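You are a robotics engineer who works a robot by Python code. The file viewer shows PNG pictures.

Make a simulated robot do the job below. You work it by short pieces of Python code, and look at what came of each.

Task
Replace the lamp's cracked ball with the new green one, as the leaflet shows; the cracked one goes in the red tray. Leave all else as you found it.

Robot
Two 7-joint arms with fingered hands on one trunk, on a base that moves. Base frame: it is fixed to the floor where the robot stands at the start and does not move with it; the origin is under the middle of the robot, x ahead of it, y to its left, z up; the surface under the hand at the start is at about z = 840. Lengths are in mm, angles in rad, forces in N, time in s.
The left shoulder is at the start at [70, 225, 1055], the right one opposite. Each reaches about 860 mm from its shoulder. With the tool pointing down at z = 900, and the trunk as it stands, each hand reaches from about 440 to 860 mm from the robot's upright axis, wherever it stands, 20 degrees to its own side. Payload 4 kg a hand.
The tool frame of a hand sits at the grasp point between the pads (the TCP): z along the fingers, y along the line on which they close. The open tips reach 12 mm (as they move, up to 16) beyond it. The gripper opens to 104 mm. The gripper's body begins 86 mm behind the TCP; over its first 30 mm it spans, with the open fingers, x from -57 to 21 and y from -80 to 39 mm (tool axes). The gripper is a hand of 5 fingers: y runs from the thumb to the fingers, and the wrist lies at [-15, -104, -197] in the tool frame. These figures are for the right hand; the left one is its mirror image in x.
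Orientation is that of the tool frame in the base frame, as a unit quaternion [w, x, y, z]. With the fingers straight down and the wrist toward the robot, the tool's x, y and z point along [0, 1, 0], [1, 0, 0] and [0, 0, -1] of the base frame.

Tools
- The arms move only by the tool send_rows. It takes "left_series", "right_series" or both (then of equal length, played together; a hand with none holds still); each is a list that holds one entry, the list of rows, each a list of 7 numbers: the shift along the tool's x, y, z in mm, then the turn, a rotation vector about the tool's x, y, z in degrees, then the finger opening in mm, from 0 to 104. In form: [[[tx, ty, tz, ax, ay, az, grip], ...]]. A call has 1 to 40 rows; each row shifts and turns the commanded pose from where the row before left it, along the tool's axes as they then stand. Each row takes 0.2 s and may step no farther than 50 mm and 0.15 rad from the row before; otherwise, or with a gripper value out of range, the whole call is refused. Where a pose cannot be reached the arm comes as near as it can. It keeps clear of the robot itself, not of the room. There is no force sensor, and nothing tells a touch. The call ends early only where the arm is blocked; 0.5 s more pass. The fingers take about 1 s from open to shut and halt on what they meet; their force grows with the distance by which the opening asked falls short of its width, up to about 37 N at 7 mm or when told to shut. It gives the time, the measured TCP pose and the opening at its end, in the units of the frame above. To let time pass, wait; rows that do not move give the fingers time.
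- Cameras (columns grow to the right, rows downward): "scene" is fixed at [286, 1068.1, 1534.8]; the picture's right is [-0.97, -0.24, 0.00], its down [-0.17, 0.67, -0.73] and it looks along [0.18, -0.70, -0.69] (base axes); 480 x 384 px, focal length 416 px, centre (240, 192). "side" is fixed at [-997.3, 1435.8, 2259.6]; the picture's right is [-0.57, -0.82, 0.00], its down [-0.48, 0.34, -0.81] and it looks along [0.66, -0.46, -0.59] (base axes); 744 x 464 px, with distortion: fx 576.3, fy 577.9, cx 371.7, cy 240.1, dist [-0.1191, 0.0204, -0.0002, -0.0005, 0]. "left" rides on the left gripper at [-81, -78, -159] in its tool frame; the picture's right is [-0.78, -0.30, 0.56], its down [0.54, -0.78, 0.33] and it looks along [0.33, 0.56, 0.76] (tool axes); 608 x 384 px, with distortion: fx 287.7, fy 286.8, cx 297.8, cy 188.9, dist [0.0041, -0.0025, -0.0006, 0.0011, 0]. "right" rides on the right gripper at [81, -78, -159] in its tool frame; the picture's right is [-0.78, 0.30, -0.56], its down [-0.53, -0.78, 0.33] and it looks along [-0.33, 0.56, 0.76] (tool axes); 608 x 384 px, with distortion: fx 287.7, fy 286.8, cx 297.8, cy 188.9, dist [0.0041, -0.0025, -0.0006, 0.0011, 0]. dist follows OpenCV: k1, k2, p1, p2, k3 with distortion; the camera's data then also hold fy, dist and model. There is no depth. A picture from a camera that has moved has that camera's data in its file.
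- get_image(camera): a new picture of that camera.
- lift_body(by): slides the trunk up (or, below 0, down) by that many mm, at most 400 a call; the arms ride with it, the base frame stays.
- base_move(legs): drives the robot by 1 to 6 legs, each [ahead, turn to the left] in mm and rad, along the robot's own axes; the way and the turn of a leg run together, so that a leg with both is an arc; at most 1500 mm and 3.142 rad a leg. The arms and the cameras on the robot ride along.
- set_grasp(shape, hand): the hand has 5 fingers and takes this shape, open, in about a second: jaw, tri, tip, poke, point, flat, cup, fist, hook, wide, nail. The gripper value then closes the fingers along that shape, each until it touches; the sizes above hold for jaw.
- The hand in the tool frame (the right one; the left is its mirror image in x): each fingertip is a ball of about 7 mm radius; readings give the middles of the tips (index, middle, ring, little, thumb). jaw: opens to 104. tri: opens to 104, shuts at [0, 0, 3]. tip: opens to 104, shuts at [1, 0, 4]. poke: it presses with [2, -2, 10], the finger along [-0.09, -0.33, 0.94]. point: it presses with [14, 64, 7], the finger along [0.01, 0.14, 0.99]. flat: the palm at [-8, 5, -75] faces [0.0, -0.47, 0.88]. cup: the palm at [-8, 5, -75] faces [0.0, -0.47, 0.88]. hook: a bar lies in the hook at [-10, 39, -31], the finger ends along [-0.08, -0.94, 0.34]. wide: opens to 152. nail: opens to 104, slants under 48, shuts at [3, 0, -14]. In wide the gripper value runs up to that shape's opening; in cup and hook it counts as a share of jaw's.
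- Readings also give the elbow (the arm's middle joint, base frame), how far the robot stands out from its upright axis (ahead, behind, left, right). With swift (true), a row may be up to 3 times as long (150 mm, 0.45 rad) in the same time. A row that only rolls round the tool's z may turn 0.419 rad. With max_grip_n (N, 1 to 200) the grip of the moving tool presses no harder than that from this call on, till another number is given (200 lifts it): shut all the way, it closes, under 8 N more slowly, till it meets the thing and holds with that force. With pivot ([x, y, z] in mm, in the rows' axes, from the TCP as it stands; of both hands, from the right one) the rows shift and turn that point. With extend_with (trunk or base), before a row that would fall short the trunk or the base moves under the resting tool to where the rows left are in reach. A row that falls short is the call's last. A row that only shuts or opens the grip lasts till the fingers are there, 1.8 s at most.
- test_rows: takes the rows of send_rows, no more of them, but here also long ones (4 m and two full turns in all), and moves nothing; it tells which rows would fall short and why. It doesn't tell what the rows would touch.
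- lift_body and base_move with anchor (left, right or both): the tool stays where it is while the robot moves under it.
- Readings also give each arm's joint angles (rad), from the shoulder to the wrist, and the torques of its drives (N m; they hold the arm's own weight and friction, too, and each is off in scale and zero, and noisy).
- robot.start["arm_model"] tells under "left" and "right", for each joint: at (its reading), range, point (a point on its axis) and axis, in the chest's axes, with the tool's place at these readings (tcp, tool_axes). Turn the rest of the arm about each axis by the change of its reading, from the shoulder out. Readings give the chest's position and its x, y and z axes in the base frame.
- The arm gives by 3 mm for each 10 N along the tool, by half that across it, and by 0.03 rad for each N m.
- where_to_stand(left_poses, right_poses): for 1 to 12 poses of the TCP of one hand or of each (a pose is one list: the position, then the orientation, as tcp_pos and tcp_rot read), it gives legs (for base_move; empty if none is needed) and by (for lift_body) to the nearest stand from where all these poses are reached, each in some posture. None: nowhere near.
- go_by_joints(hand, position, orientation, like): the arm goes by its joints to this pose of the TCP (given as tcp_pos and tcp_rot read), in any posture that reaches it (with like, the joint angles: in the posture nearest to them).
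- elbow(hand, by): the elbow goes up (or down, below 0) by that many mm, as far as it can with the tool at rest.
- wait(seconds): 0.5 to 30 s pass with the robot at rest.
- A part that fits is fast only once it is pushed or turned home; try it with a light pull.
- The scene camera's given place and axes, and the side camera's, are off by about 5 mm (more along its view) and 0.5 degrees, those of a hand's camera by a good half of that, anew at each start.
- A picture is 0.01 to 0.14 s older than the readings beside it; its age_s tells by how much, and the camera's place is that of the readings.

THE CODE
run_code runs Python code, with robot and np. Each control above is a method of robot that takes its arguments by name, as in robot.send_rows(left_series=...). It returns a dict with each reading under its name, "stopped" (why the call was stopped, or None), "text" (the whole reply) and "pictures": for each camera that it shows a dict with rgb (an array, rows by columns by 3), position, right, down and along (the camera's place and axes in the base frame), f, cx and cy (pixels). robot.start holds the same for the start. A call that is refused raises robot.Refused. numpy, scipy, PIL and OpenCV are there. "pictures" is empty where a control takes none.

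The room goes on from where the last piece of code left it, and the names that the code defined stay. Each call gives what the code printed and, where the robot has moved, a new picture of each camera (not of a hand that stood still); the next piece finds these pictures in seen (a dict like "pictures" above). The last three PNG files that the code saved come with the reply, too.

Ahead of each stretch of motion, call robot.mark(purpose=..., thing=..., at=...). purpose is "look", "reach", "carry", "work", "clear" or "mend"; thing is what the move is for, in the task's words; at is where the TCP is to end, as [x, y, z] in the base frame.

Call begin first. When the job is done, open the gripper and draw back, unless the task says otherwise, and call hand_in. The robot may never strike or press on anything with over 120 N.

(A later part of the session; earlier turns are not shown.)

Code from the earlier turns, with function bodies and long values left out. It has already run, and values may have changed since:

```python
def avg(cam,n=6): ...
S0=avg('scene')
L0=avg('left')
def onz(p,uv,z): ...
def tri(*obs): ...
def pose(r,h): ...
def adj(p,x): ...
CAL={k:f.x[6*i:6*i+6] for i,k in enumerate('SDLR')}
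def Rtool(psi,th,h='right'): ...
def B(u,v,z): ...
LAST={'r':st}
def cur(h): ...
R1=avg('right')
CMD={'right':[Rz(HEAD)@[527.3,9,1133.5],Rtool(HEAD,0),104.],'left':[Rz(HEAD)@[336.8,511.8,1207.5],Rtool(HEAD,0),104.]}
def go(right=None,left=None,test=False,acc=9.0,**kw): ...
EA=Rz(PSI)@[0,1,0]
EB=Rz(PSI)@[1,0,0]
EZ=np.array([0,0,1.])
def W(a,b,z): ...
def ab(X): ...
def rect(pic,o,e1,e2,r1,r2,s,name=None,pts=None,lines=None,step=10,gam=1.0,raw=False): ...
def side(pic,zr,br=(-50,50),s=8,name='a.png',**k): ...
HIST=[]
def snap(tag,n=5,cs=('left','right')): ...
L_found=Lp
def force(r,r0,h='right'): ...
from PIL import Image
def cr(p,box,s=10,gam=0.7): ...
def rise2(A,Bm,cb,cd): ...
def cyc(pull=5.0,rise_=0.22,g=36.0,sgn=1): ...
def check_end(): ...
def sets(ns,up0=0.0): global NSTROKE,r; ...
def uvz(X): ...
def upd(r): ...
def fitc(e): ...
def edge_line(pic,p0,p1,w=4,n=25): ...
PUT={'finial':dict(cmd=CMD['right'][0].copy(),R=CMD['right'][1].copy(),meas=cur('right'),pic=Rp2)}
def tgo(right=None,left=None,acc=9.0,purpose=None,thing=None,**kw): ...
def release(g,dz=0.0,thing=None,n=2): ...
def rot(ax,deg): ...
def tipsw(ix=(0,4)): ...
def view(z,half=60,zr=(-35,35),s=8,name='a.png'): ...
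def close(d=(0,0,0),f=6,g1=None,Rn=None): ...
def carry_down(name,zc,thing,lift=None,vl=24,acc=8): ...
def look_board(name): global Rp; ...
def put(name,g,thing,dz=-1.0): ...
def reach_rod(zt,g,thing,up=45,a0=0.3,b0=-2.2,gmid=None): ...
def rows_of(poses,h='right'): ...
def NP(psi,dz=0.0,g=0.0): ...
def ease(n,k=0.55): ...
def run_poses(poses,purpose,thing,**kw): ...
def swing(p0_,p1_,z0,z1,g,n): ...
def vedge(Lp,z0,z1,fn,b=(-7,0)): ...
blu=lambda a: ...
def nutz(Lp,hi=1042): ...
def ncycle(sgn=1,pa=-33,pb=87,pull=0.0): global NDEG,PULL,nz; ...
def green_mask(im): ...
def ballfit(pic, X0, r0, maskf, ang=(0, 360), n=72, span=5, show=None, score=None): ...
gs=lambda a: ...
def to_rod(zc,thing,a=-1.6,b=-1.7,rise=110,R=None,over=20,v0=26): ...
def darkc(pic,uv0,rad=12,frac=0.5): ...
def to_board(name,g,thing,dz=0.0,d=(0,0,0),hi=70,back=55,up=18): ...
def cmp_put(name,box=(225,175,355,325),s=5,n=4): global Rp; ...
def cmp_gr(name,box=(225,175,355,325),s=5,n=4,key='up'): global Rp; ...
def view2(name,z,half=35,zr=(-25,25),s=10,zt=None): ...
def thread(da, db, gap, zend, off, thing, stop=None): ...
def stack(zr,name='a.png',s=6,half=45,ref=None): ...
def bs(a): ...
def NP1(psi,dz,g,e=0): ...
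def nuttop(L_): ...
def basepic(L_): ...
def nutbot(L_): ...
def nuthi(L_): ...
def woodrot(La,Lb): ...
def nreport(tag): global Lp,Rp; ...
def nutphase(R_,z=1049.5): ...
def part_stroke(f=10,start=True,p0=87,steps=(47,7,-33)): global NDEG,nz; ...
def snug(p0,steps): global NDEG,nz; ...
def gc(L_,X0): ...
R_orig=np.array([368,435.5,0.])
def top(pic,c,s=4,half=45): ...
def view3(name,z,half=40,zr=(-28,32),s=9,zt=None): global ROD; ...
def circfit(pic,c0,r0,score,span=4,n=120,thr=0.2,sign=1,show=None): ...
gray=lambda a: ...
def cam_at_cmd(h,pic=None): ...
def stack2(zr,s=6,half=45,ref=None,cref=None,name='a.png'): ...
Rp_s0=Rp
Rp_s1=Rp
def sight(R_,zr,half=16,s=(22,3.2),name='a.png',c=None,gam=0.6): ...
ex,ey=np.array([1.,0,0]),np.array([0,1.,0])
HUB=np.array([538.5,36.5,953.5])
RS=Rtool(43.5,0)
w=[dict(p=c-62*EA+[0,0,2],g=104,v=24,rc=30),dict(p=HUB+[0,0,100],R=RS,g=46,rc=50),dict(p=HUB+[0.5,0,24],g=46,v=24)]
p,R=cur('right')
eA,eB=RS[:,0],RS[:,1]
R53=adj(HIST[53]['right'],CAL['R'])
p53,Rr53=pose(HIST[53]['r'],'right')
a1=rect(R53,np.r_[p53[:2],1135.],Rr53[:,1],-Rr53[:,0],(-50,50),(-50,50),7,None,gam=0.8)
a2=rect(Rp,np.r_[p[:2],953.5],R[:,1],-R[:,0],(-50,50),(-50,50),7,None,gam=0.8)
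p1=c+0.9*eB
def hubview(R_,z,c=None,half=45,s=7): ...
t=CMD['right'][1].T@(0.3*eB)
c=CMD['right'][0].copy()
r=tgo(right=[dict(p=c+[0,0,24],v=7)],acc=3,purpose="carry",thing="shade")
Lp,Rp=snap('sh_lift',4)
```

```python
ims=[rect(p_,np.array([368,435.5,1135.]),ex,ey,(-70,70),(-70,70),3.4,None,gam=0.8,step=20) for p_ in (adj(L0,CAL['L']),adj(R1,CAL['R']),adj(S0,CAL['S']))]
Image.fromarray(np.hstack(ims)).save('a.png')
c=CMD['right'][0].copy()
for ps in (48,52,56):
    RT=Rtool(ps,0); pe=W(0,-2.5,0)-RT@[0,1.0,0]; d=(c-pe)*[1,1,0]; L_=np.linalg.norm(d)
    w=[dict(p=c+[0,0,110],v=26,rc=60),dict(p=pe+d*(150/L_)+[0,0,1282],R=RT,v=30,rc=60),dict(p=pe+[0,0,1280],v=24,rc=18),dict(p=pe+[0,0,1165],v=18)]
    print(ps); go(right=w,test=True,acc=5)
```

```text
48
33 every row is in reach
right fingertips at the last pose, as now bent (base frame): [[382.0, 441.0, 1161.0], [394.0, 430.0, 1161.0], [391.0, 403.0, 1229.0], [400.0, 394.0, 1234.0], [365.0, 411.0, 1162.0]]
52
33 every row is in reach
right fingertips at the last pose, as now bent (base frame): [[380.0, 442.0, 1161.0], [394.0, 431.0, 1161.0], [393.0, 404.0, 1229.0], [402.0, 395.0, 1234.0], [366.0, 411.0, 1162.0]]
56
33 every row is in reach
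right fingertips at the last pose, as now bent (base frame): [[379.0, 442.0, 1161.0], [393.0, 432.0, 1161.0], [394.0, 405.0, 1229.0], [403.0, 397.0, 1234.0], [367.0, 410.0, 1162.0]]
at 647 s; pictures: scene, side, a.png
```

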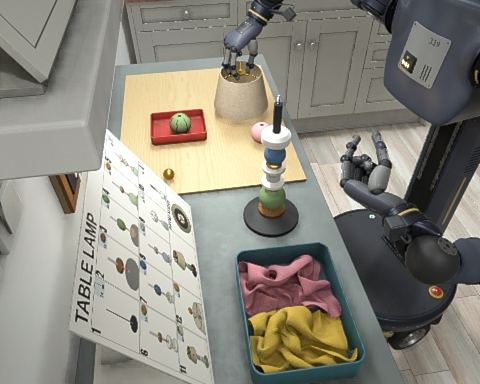

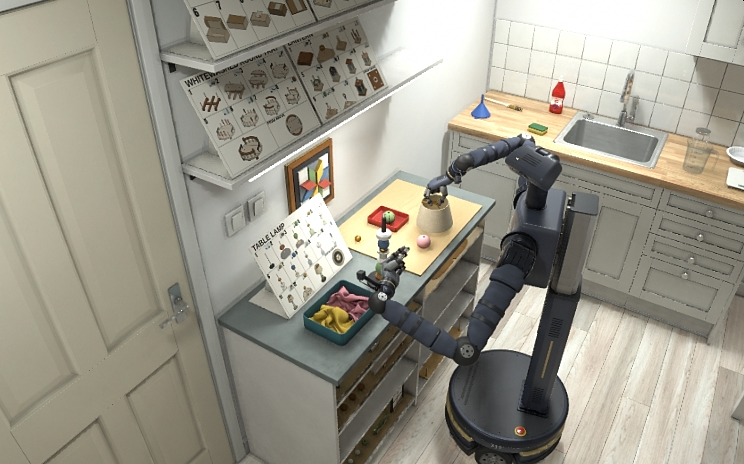

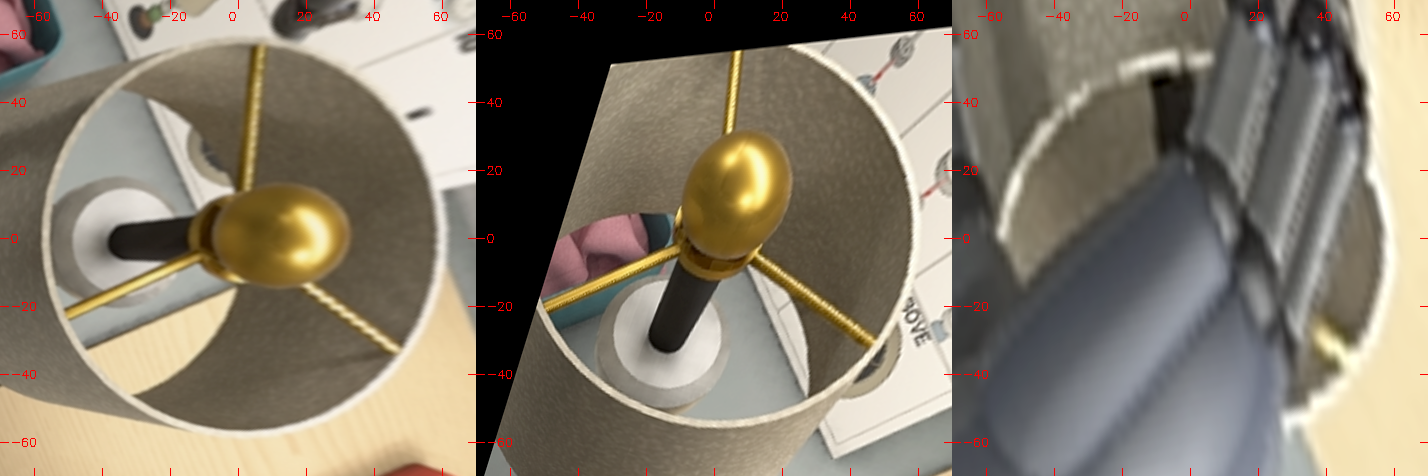

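```python
c=CMD['right'][0].copy()
RT=Rtool(70,0); pe=W(0.3,-2.6,0)-RT@[0,1.2,0]; d=(c-pe)*[1,1,0]; L_=np.linalg.norm(d)
w=[dict(p=c+[0,0,110],v=26,rc=60),dict(p=pe+d*(150/L_)+[0,0,1282],R=RT,v=30,rc=60),dict(p=pe+[0,0,1279],v=24,rc=16),dict(p=pe+[0,0,1168],v=18)]
r=tgo(right=w,acc=5,purpose="carry",thing="shade"); print(np.array(r['right_fingertips'])[[0,1,4]].tolist())
Lp,Rp=snap('sh_up',5)
Image.fromarray(cr(Rp,(200,150,370,340),5,0.8)).save('a.png')
side(Lp,(980,1200),(-100,100),4,'b.png',gam=0.75,pts=tipsw((0,1,4)));
```

```text
right N 33 t 654.4 cmd [ 374.95  422.81 1168.  ] meas-cmd [-0.45 -0.11 -1.4 ] rot mrad [ 1.97 -0.35 -4.91] open 16.1
[[8.3, 15.7, 3.5], [-9.2, 14.7, 4.4], [-0.6, -16.3, 3.2]]
at 654 s; pictures: scene, right, side, a.png, b.png
```

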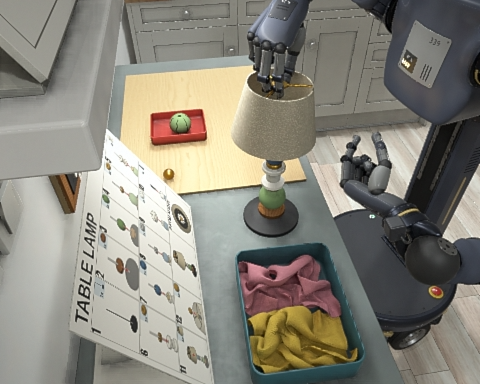

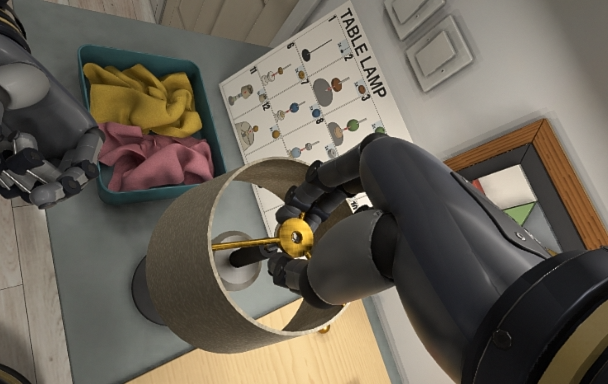

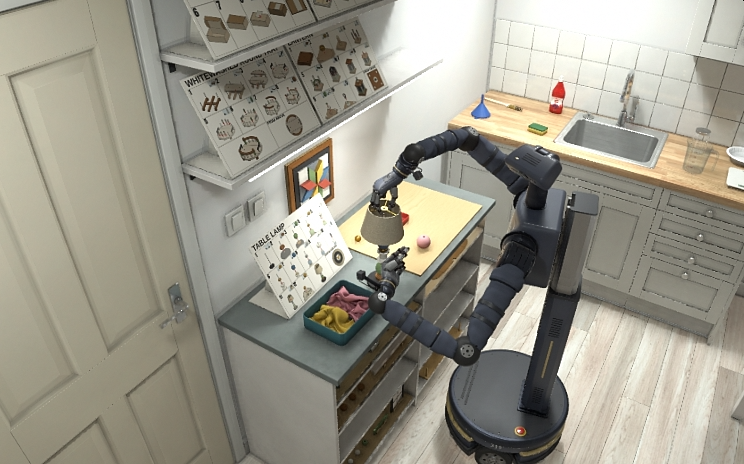

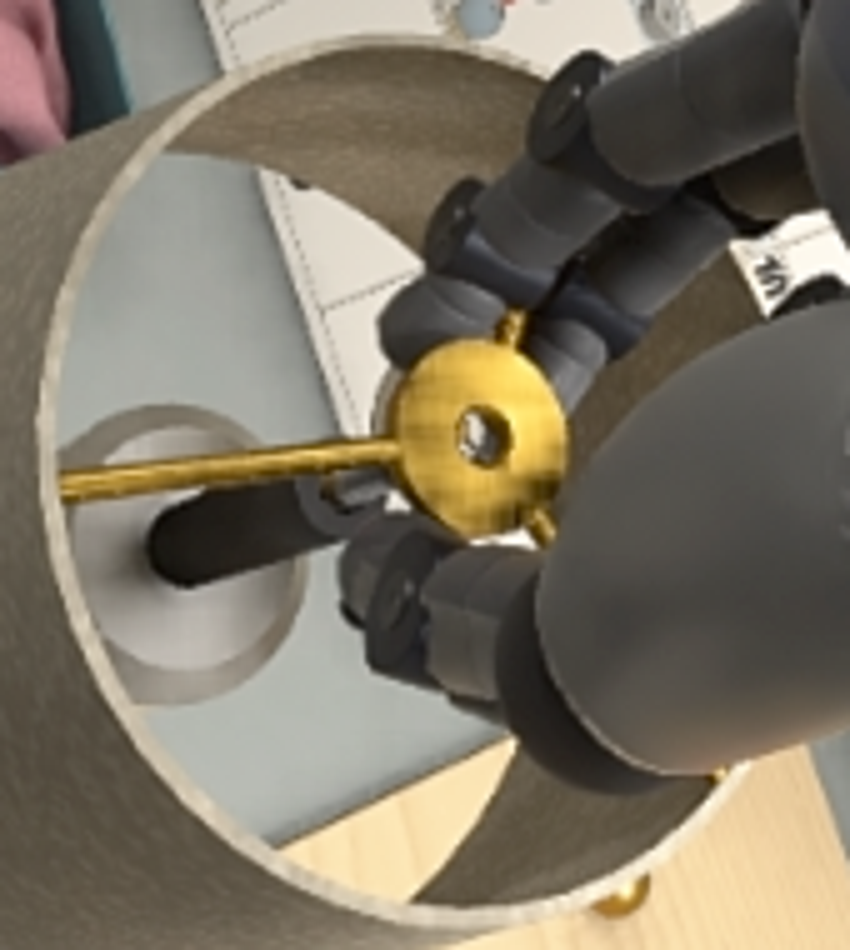

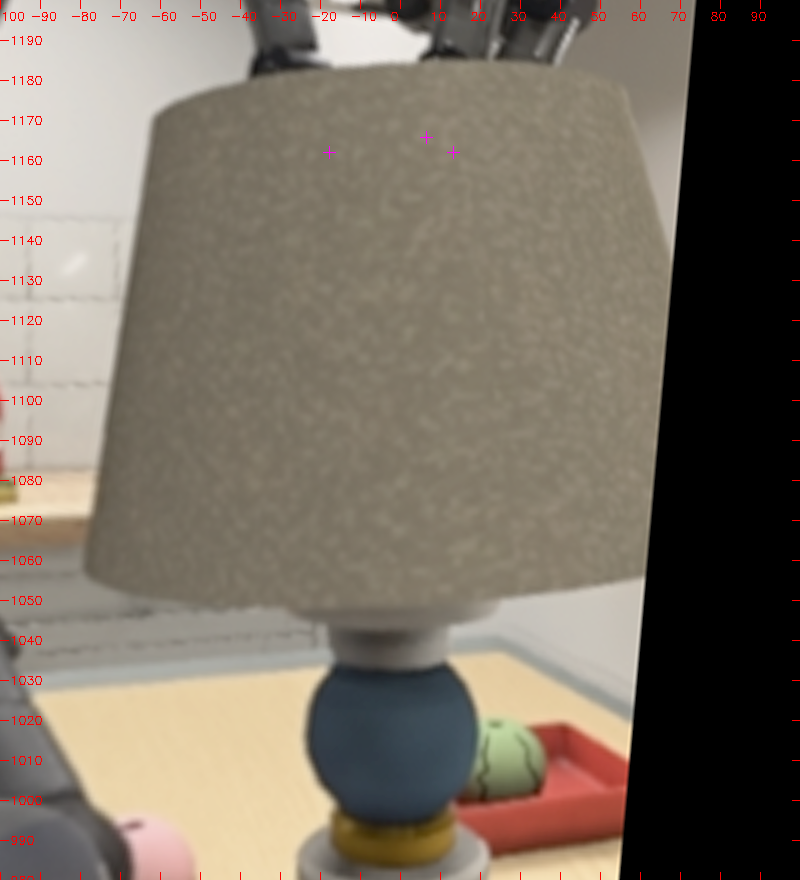

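```python
raw,u,v=sight(Rp,(1050,1200),half=20,s=(20,6),gam=0.7)
def goldc(R_,z,c0):
    f=lambda a:(a[...,0]-a[...,2])/(a.sum(-1)/3+30)*100
    return circfit(R_,np.r_[c0[:2],z],13.3,f,span=3,sign=-1,thr=0.3)
for z in (1171,1173,1175):
    cb,rb,nb=goldc(Rp,z,W(0,-2,0)); print(z,ab(cb),rb,nb)
# sleeve top as reference
st=lambda a:a.mean(-1)
rect(Rp,W(0,0,1131),EB,-EA,(-25,25),(-25,25),14,'b.png',gam=0.6,step=5);
```

```text
e.EA 0.96 e.EB 0.29
1171 [  -0.36   -1.53 1171.  ] 13.729638378527778 90
1173 [  -0.73   -2.08 1173.  ] 14.257631902029955 82
1175 [  -0.32   -3.44 1175.  ] 14.03069359309539 82
at 654 s; pictures: a.png, b.png
```

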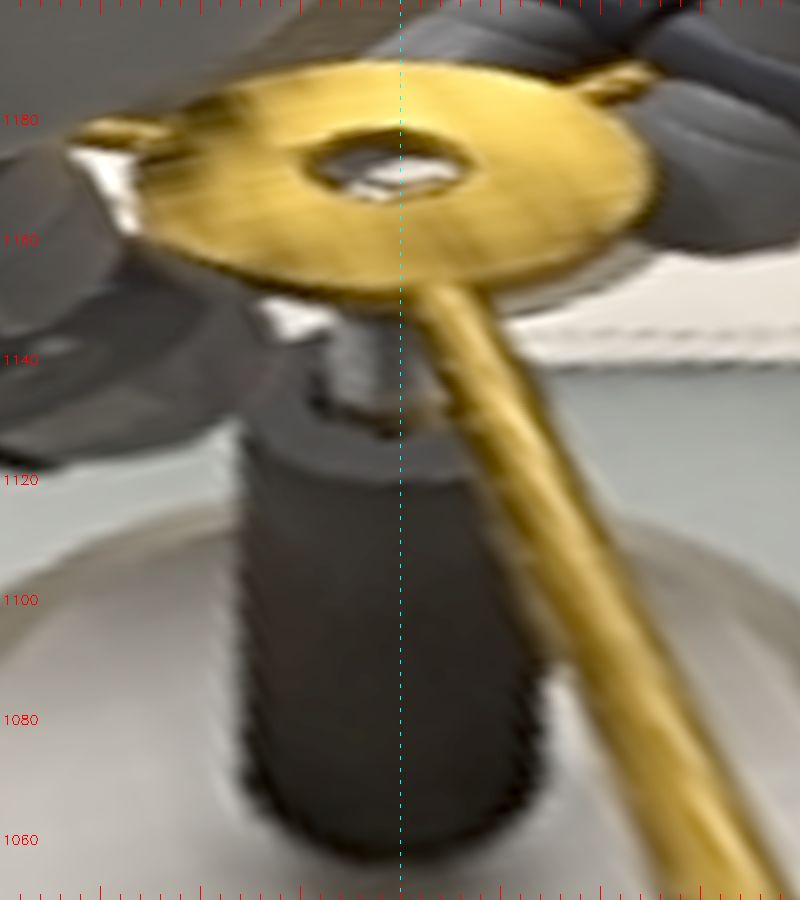

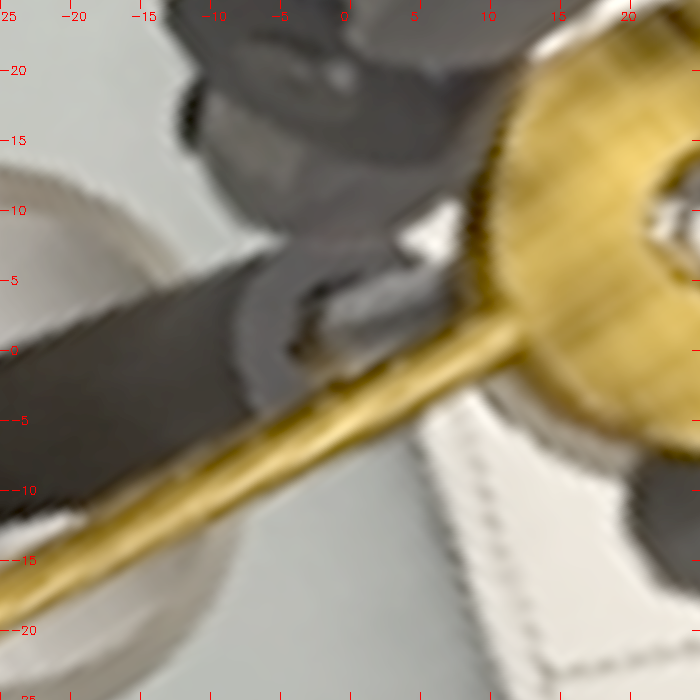

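```python
c=CMD['right'][0].copy(); p1=c-0.6*EA+0.6*EB; r0=LAST['r']
r=tgo(right=[dict(p=p1+[0,0,-15],v=9,rc=0),dict(p=p1+[0,0,-27.5],v=4)],acc=3,purpose="carry",thing="shade"); print('force',force(r,r0),np.array(r['right_fingertips'])[[0,1,4]].tolist())
Rp_b=Rp; Lp,Rp=snap('sh_in',5)
Image.fromarray(np.hstack([cr(Rp_b,(240,190,340,290),7,0.8),cr(Rp,(240,190,340,290),7,0.8)])).save('a.png')
side(Lp,(980,1200),(-100,100),4,'b.png',gam=0.75,pts=tipsw((0,1,4)));
```

```text
right N 7 t 656.1 cmd [ 375.8   422.77 1140.5 ] meas-cmd [ 1.2   0.93 -0.1 ] rot mrad [ 1.97 -0.35 -4.91] open 15.9
force [-0.04  0.22  0.05] [[8.3, 15.7, 3.5], [-9.2, 14.7, 4.4], [-0.6, -16.3, 3.2]]
at 656 s; pictures: scene, right, side, a.png, b.png
```

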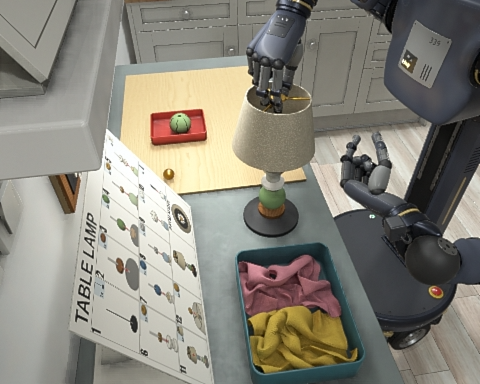

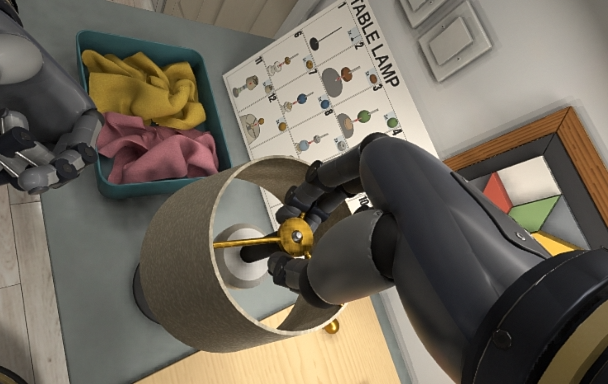

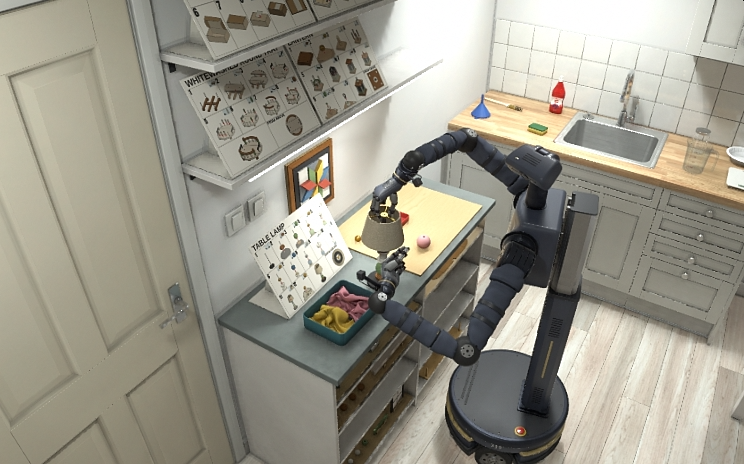

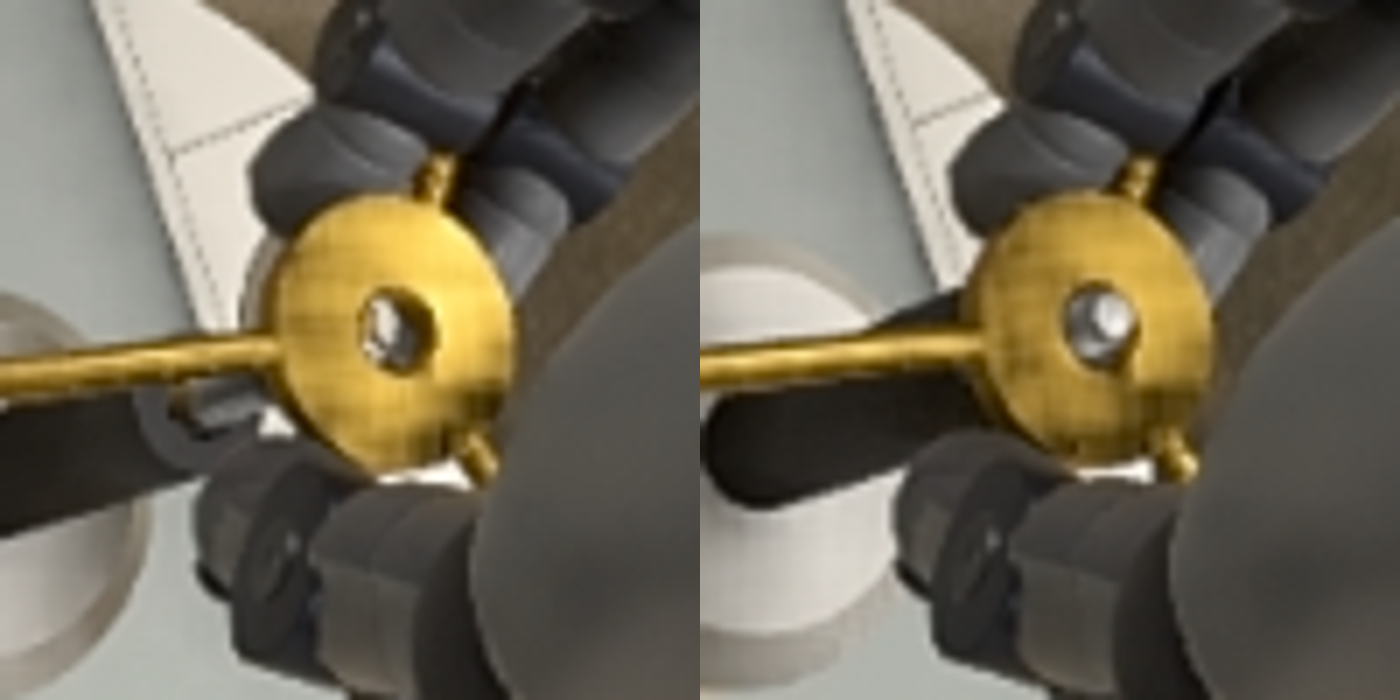

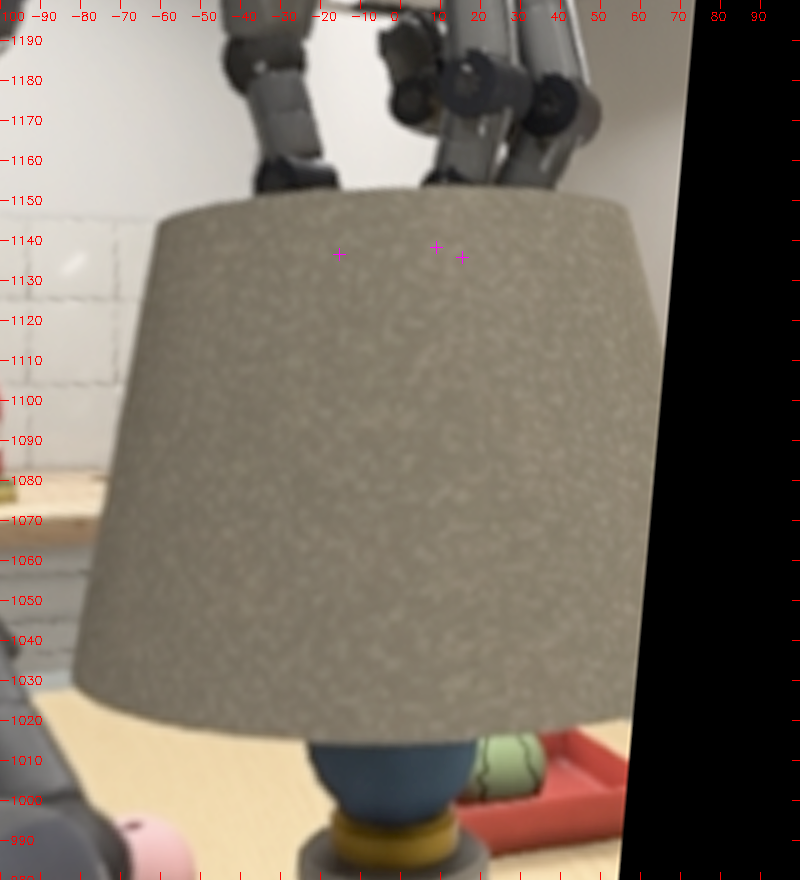

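```python
c=CMD['right'][0].copy()
r=tgo(right=[dict(p=c+[0,0,-11.3],v=5)],acc=3,purpose="carry",thing="shade")
Lp,Rp=snap('sh_dn',3); Rp_b=Rp; L_a=Lp
r=release(32,dz=0,thing='shade'); print(r['right_opening'],np.array(r['right_fingertips'])[[0,1,4]].tolist())
Lp,Rp=snap('sh_open',4)
Image.fromarray(np.hstack([cr(Rp_b,(240,190,340,290),7,0.8),cr(Rp,(240,190,340,290),7,0.8)])).save('a.png')
Image.fromarray(np.hstack([rect(L_found,R_orig,EB,EZ,(-100,70),(960,1200),3,None,gam=0.75)]+[side(q,(960,1200),(-100,70),3,None,gam=0.75) for q in (L_a,Lp)])).save('b.png')
```

```text
right N 4 t 657.3 cmd [ 375.8   422.77 1129.2 ] meas-cmd [0.1  0.33 0.4 ] rot mrad [ 1.97 -0.35 -4.91] open 16.1
33.3 [[8.6, 23.3, 4.8], [-8.2, 24.1, 4.1], [0.1, -23.9, 3.0]]
at 659 s; pictures: scene, right, side, a.png, b.png
```

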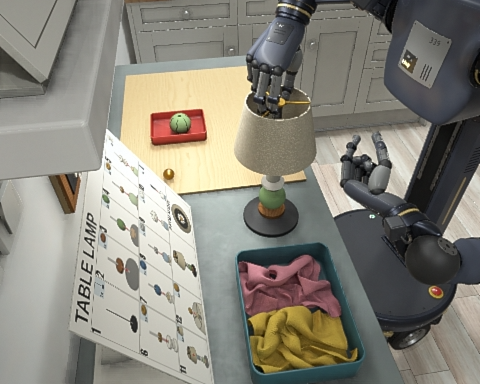

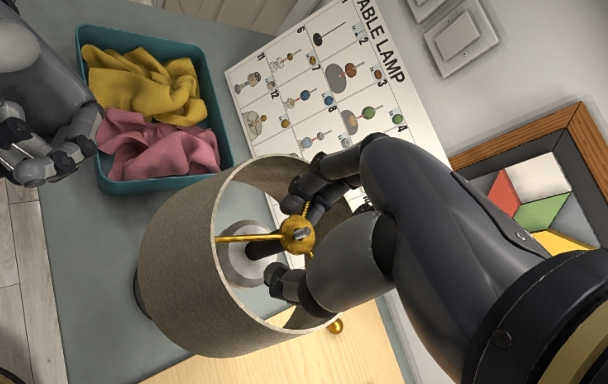

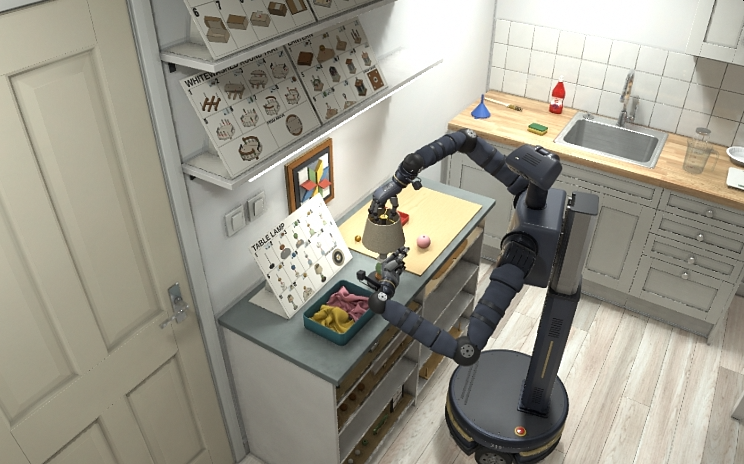

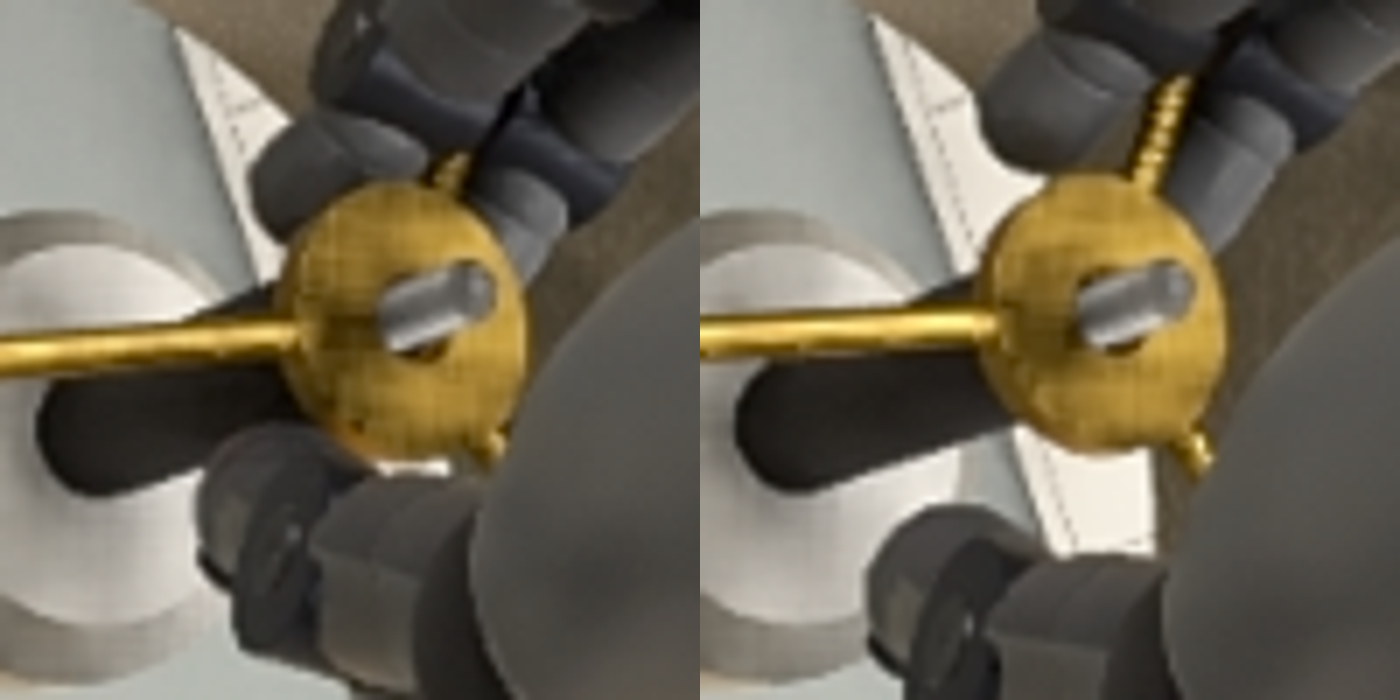

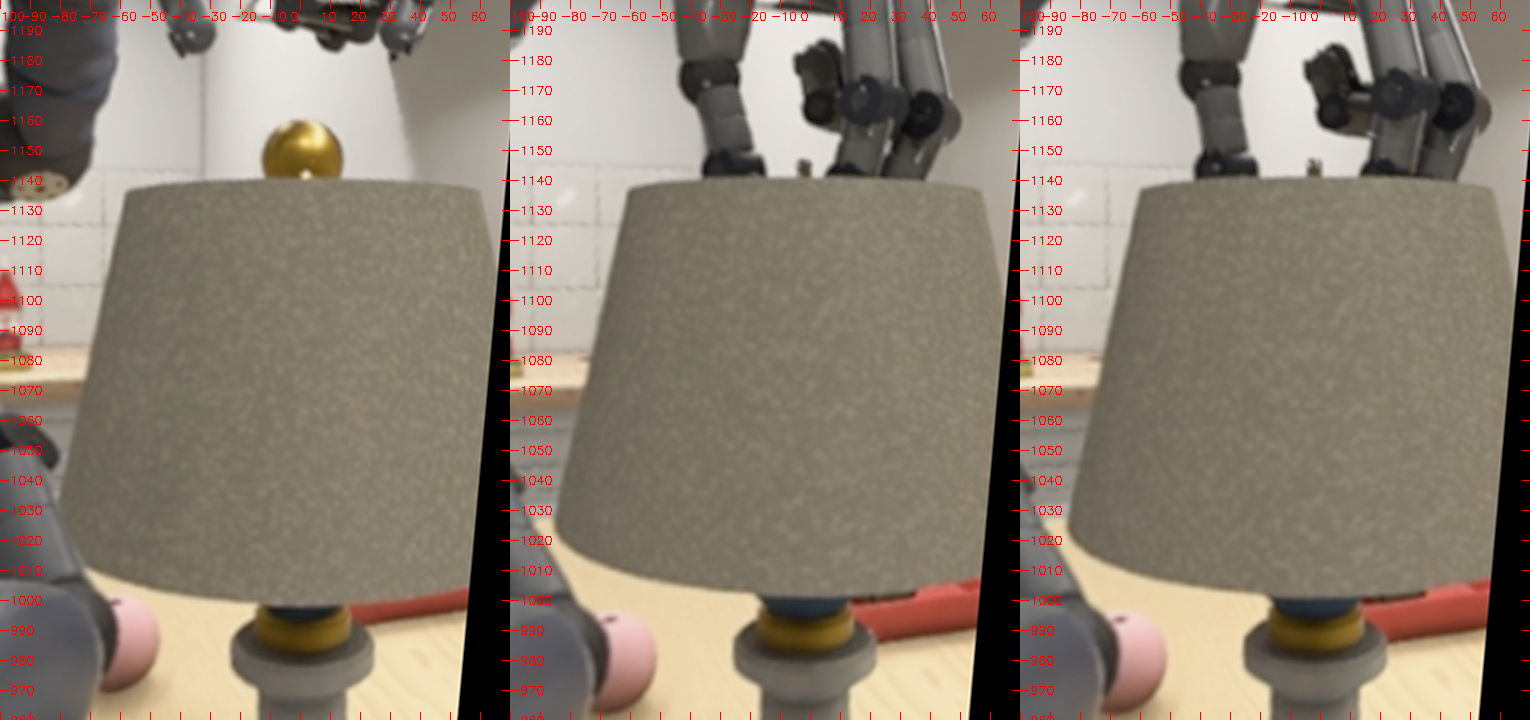

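```python
c=CMD['right'][0].copy(); robot.mark(purpose="clear",thing="shade",at=[float(x) for x in c+[0,0,9]])
r=upd(robot.send_rows(right_series=[[[0,0,-2.5,0,0,0,37.0],[0,0,-3.5,0,0,0,42.0],[0,0,-3,0,0,0,47.0]]])); CMD['right'][0]=c+[0,0,9]; CMD['right'][2]=47.0
print(r['right_opening'],np.array(r['right_fingertips'])[[0,1,4]].tolist())
L_a=Lp; Rp_b=Rp; Lp,Rp=snap('sh_out1',4)
Image.fromarray(np.hstack([cr(Rp_b,(240,180,340,290),6,0.8),cr(Rp,(240,180,340,290),6,0.8)])).save('a.png')
Image.fromarray(np.hstack([side(q,(960,1200),(-100,70),3,None,gam=0.75) for q in (L_a,Lp)])).save('b.png')
```

```text
45.5 [[8.6, 29.6, 4.1], [-9.2, 30.5, 3.4], [-0.3, -31.3, 2.4]]
at 659 s; pictures: scene, right, side, a.png, b.png
```

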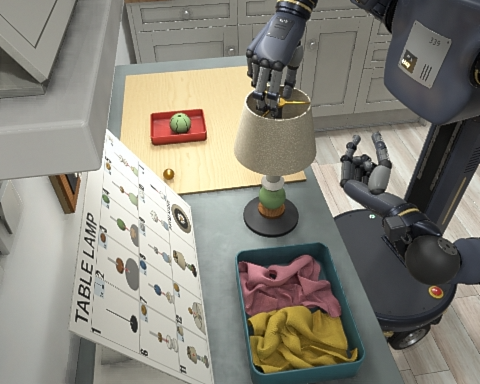

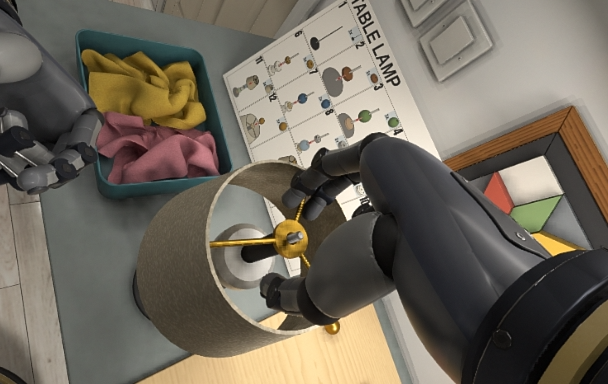

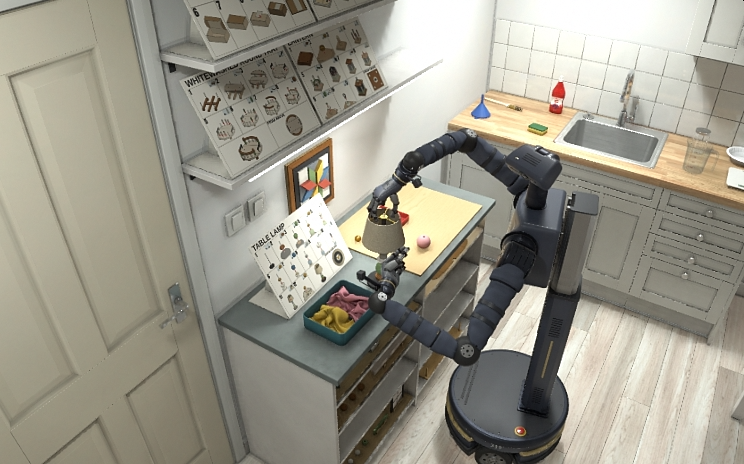

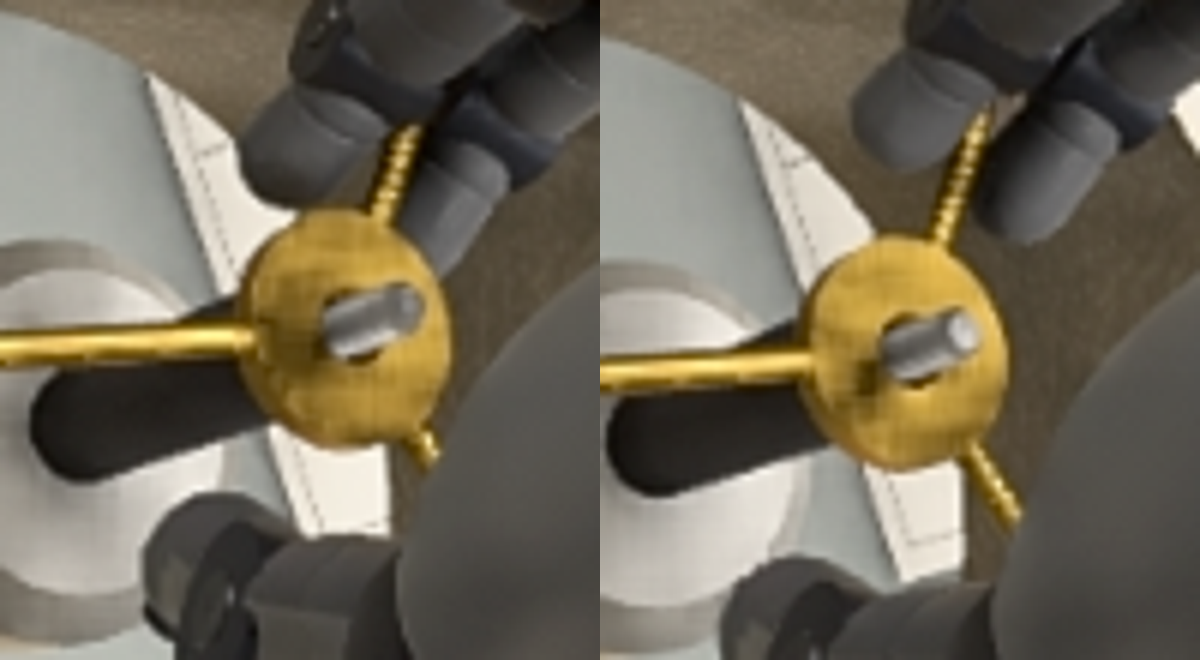

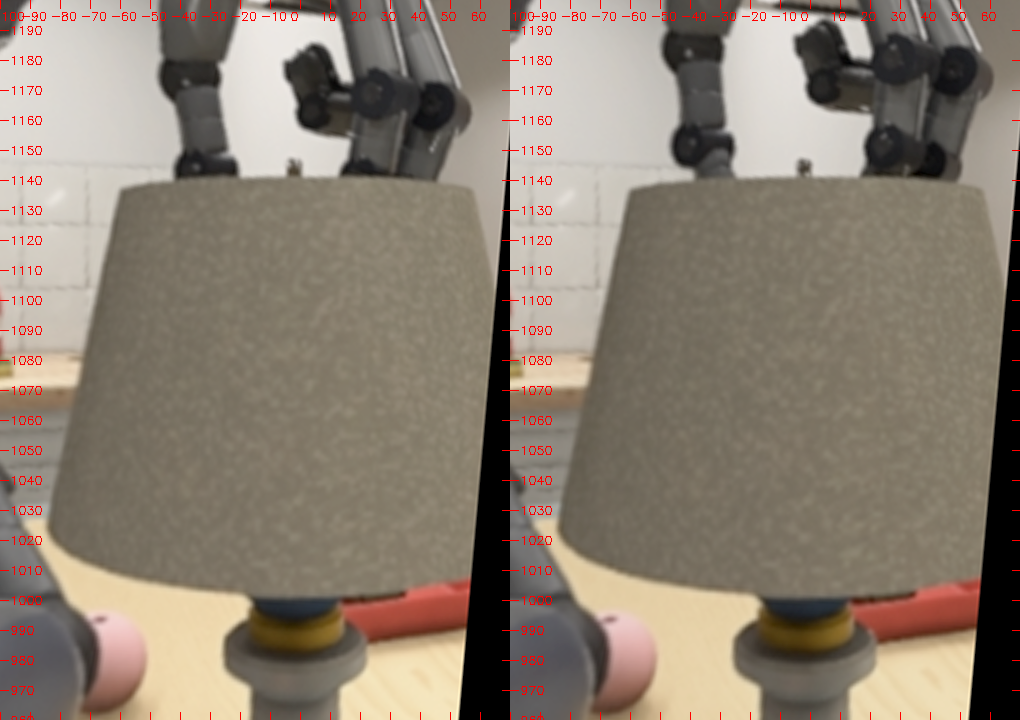

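```python
gd=lambda a:(a[...,0]-a[...,2])/(a.sum(-1)/3+30)*100
obs=[]
for p_ in (Rp_s0,Rp_s1,PUT['collar']['pic'],PUT['crk']['pic'],PUT['blue']['pic']):
    f_=ballfit(p_,np.array([642.5,366.5,860.]),13.6,0.3,score=gd,span=5); obs.append((p_,f_['px'])); X=onz(p_,f_['px'],859.5); print(X,f_['inl'].sum(),np.linalg.norm(X-f_['o'])*np.sin(f_['half']))
print(tri(*obs)[0])
h=HIST[52]; R_=adj(h['right'],CAL['R']); Image.fromarray(np.hstack([cr(adj(HIST[51]['right'],CAL['R']),(240,180,340,290),5,0.8),cr(R_,(240,180,340,290),5,0.8),cr(adj(HIST[48]['right'],CAL['R']),(240,180,340,290),5,0.8)])).save('a.png')
Image.fromarray(np.hstack([rect(adj(HIST[i]['left'],CAL['L']),R_orig,EB,EZ,(-35,35),(1130,1195),7,None,gam=0.75) for i in (48,50,51)])).save('b.png')
```

```text
[642.15 364.17 859.5 ] 72 13.514468939671046
[642.17 364.16 859.5 ] 72 13.504718524529059
[642.99 363.81 859.5 ] 72 13.484107379187611
[645.19 365.41 859.5 ] 72 13.574240469610768
[641.14 363.09 859.5 ] 72 13.462839071761094
[643.16 364.43 858.94]
at 659 s; pictures: a.png, b.png
```

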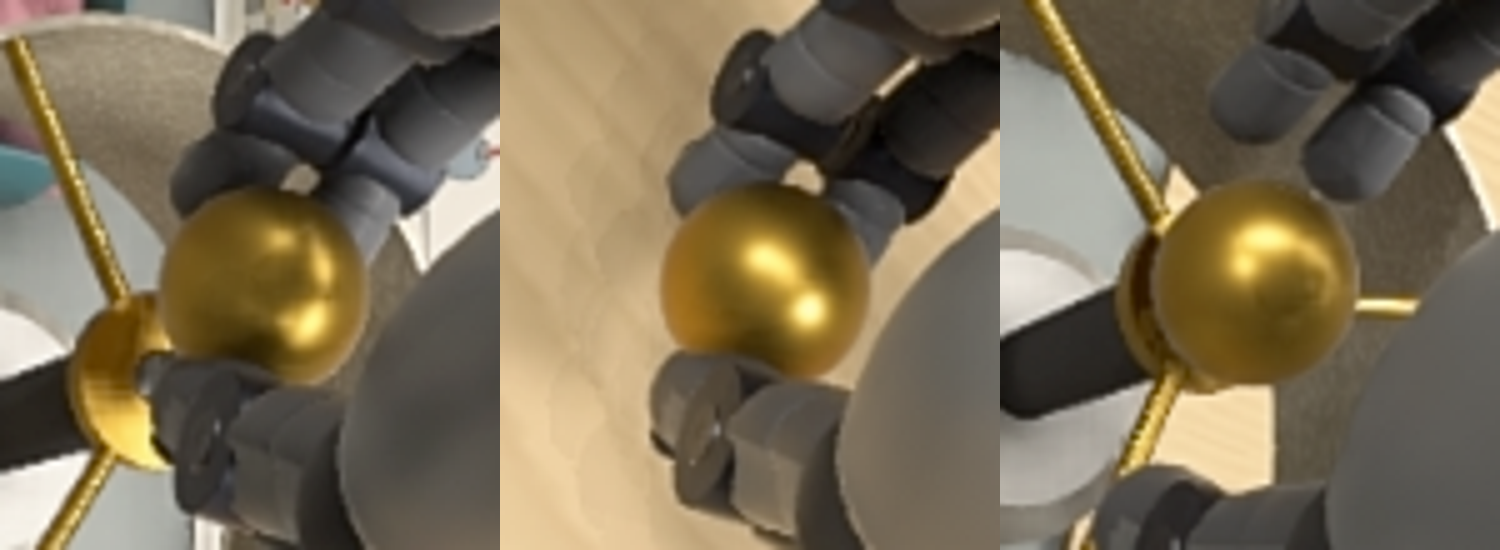

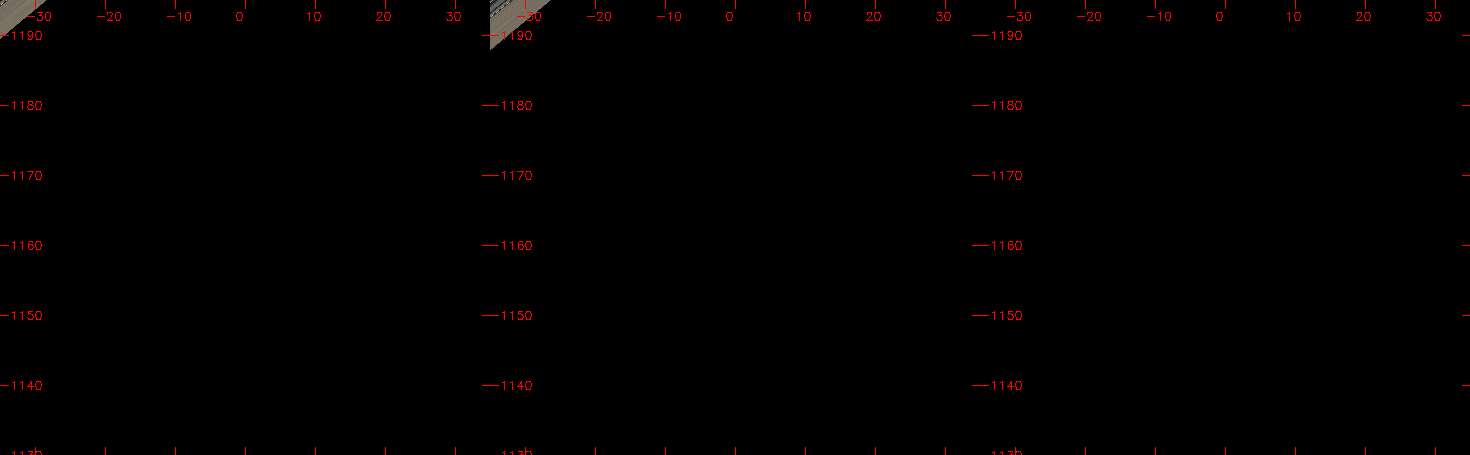

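```python
FN=np.array([642.5,364.2,859.5]); c=CMD['right'][0].copy(); RF=Rtool(42,0)
pe=FN+[0.9,0.2,7.2]-RF@[0,0.4,0]
via=B(25,190,1172)
w=[dict(p=c+[0,0,12],g=50,v=7,rc=0),dict(p=c+[0,0,48],g=50,v=20,rc=18),dict(p=via,R=Rtool(52,0),g=46,rc=60),dict(p=pe+[0,0,90],R=RF,g=42,rc=45),dict(p=pe,g=42,v=20)]
r=tgo(right=w,acc=7,purpose="reach",thing="finial"); print(np.array(r['right_fingertips'])[[0,1,4]].tolist())
Lp,Rp=snap('fi_at',5); p,R=cur('right')
f_=ballfit(Rp,FN,13.6,0.3,score=gd,span=5); X=onz(Rp,f_['px'],859.3); print(f_['px'],f_['inl'].sum(),'tool',R.T@(X-p),'r',np.linalg.norm(X-f_['o'])*np.sin(f_['half']))
Image.fromarray(cr(Rp,(230,170,350,310),6,0.8)).save('a.png'); side(Lp,(960,1200),(-100,70),3,'b.png',gam=0.75);
```

```text
right N 23 t 664.4 cmd [643.1  364.13 866.7 ] meas-cmd [ 0.7   0.17 -1.5 ] rot mrad [-0.2   4.47  1.72] open 41.9
[[8.6, 27.7, 3.8], [-9.0, 27.8, 4.0], [-0.7, -28.8, 3.2]]
[285.73 240.78] 72 tool [-0.31 -0.95  5.9 ] r 13.583145608126767
at 664 s; pictures: scene, right, side, a.png, b.png
```

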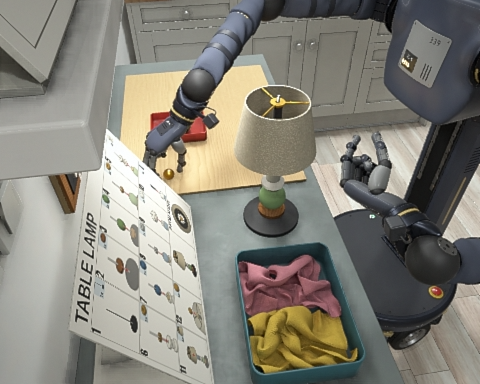

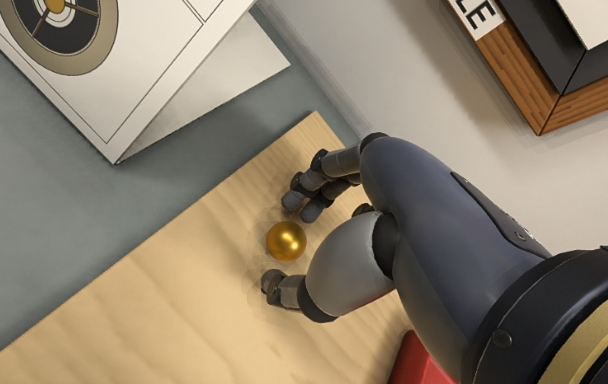

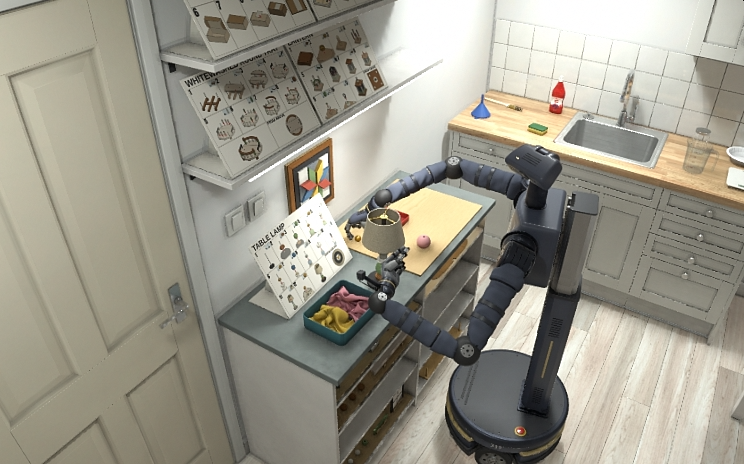

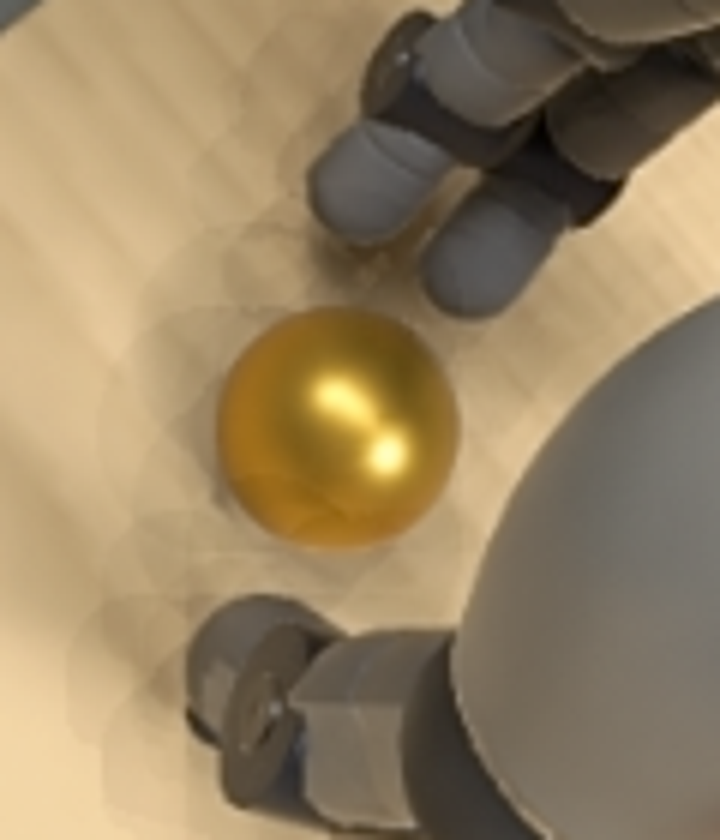

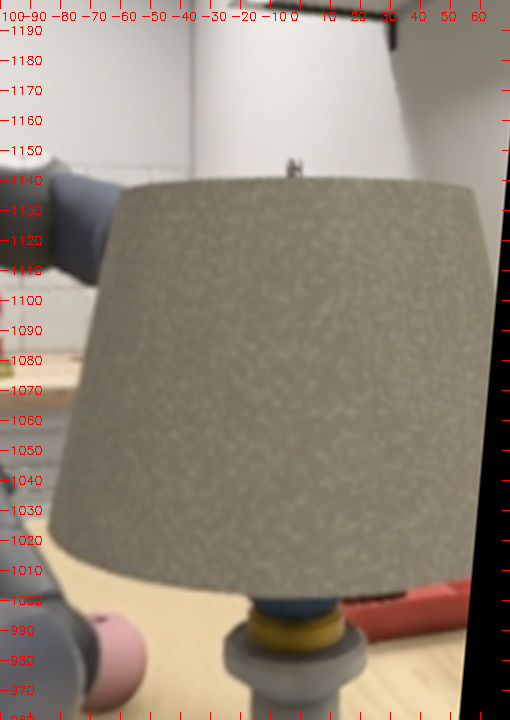

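```python
D=RF@[0,-1.2,0]; robot.mark(purpose="reach",thing="finial",at=[float(x) for x in CMD['right'][0]+D])
r=close(D,f=6,g1=36); print(np.array(r['right_fingertips'])[[0,1,4]].tolist())
def fin_tool(R_):
    p,R=cur('right'); f_=ballfit(R_,p+R@[0,0,4],13.6,0.3,score=gd,span=5); X=f_['o']+f_['dir']*13.55/np.sin(f_['half']); return f_['px'],int(f_['inl'].sum()),R.T@(X-p)
Rp_b=adj(avg('right',4),CAL['R']); print(fin_tool(Rp_b))
c=CMD['right'][0].copy(); r=tgo(right=[dict(p=c+[0,0,20],v=11)],acc=5,purpose="carry",thing="finial"); print(np.array(r['right_fingertips'])[[0,1,4]].tolist())
Rp=adj(avg('right',4),CAL['R']); print(fin_tool(Rp))
Image.fromarray(np.hstack([cr(q,(240,180,340,290),6,0.8) for q in (Rp_b,Rp)])).save('a.png')
```

```text
closed t 665.8 open 19.7 [[8.9, 17.5, 4.0], [0.5, -20.6, 3.1]] tcp [-223.46  154.99  865.1 ]
[[8.9, 17.5, 4.0], [-9.3, 16.3, 3.9], [0.5, -20.6, 3.1]]
(array([284.64, 241.17]), 63, array([-0.5 , -1.42,  7.33]))
right N 4 t 666.9 cmd [642.21 363.33 886.7 ] meas-cmd [-0.01  0.07 -0.2 ] rot mrad [-1.01  2.64 -0.11] open 19.4
[[8.9, 17.5, 4.0], [-8.2, 15.5, 4.8], [0.1, -18.5, 2.5]]
(array([284.8 , 240.74]), 60, array([ 0.81, -0.4 ,  6.82]))
at 667 s; pictures: scene, right, side, a.png
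```

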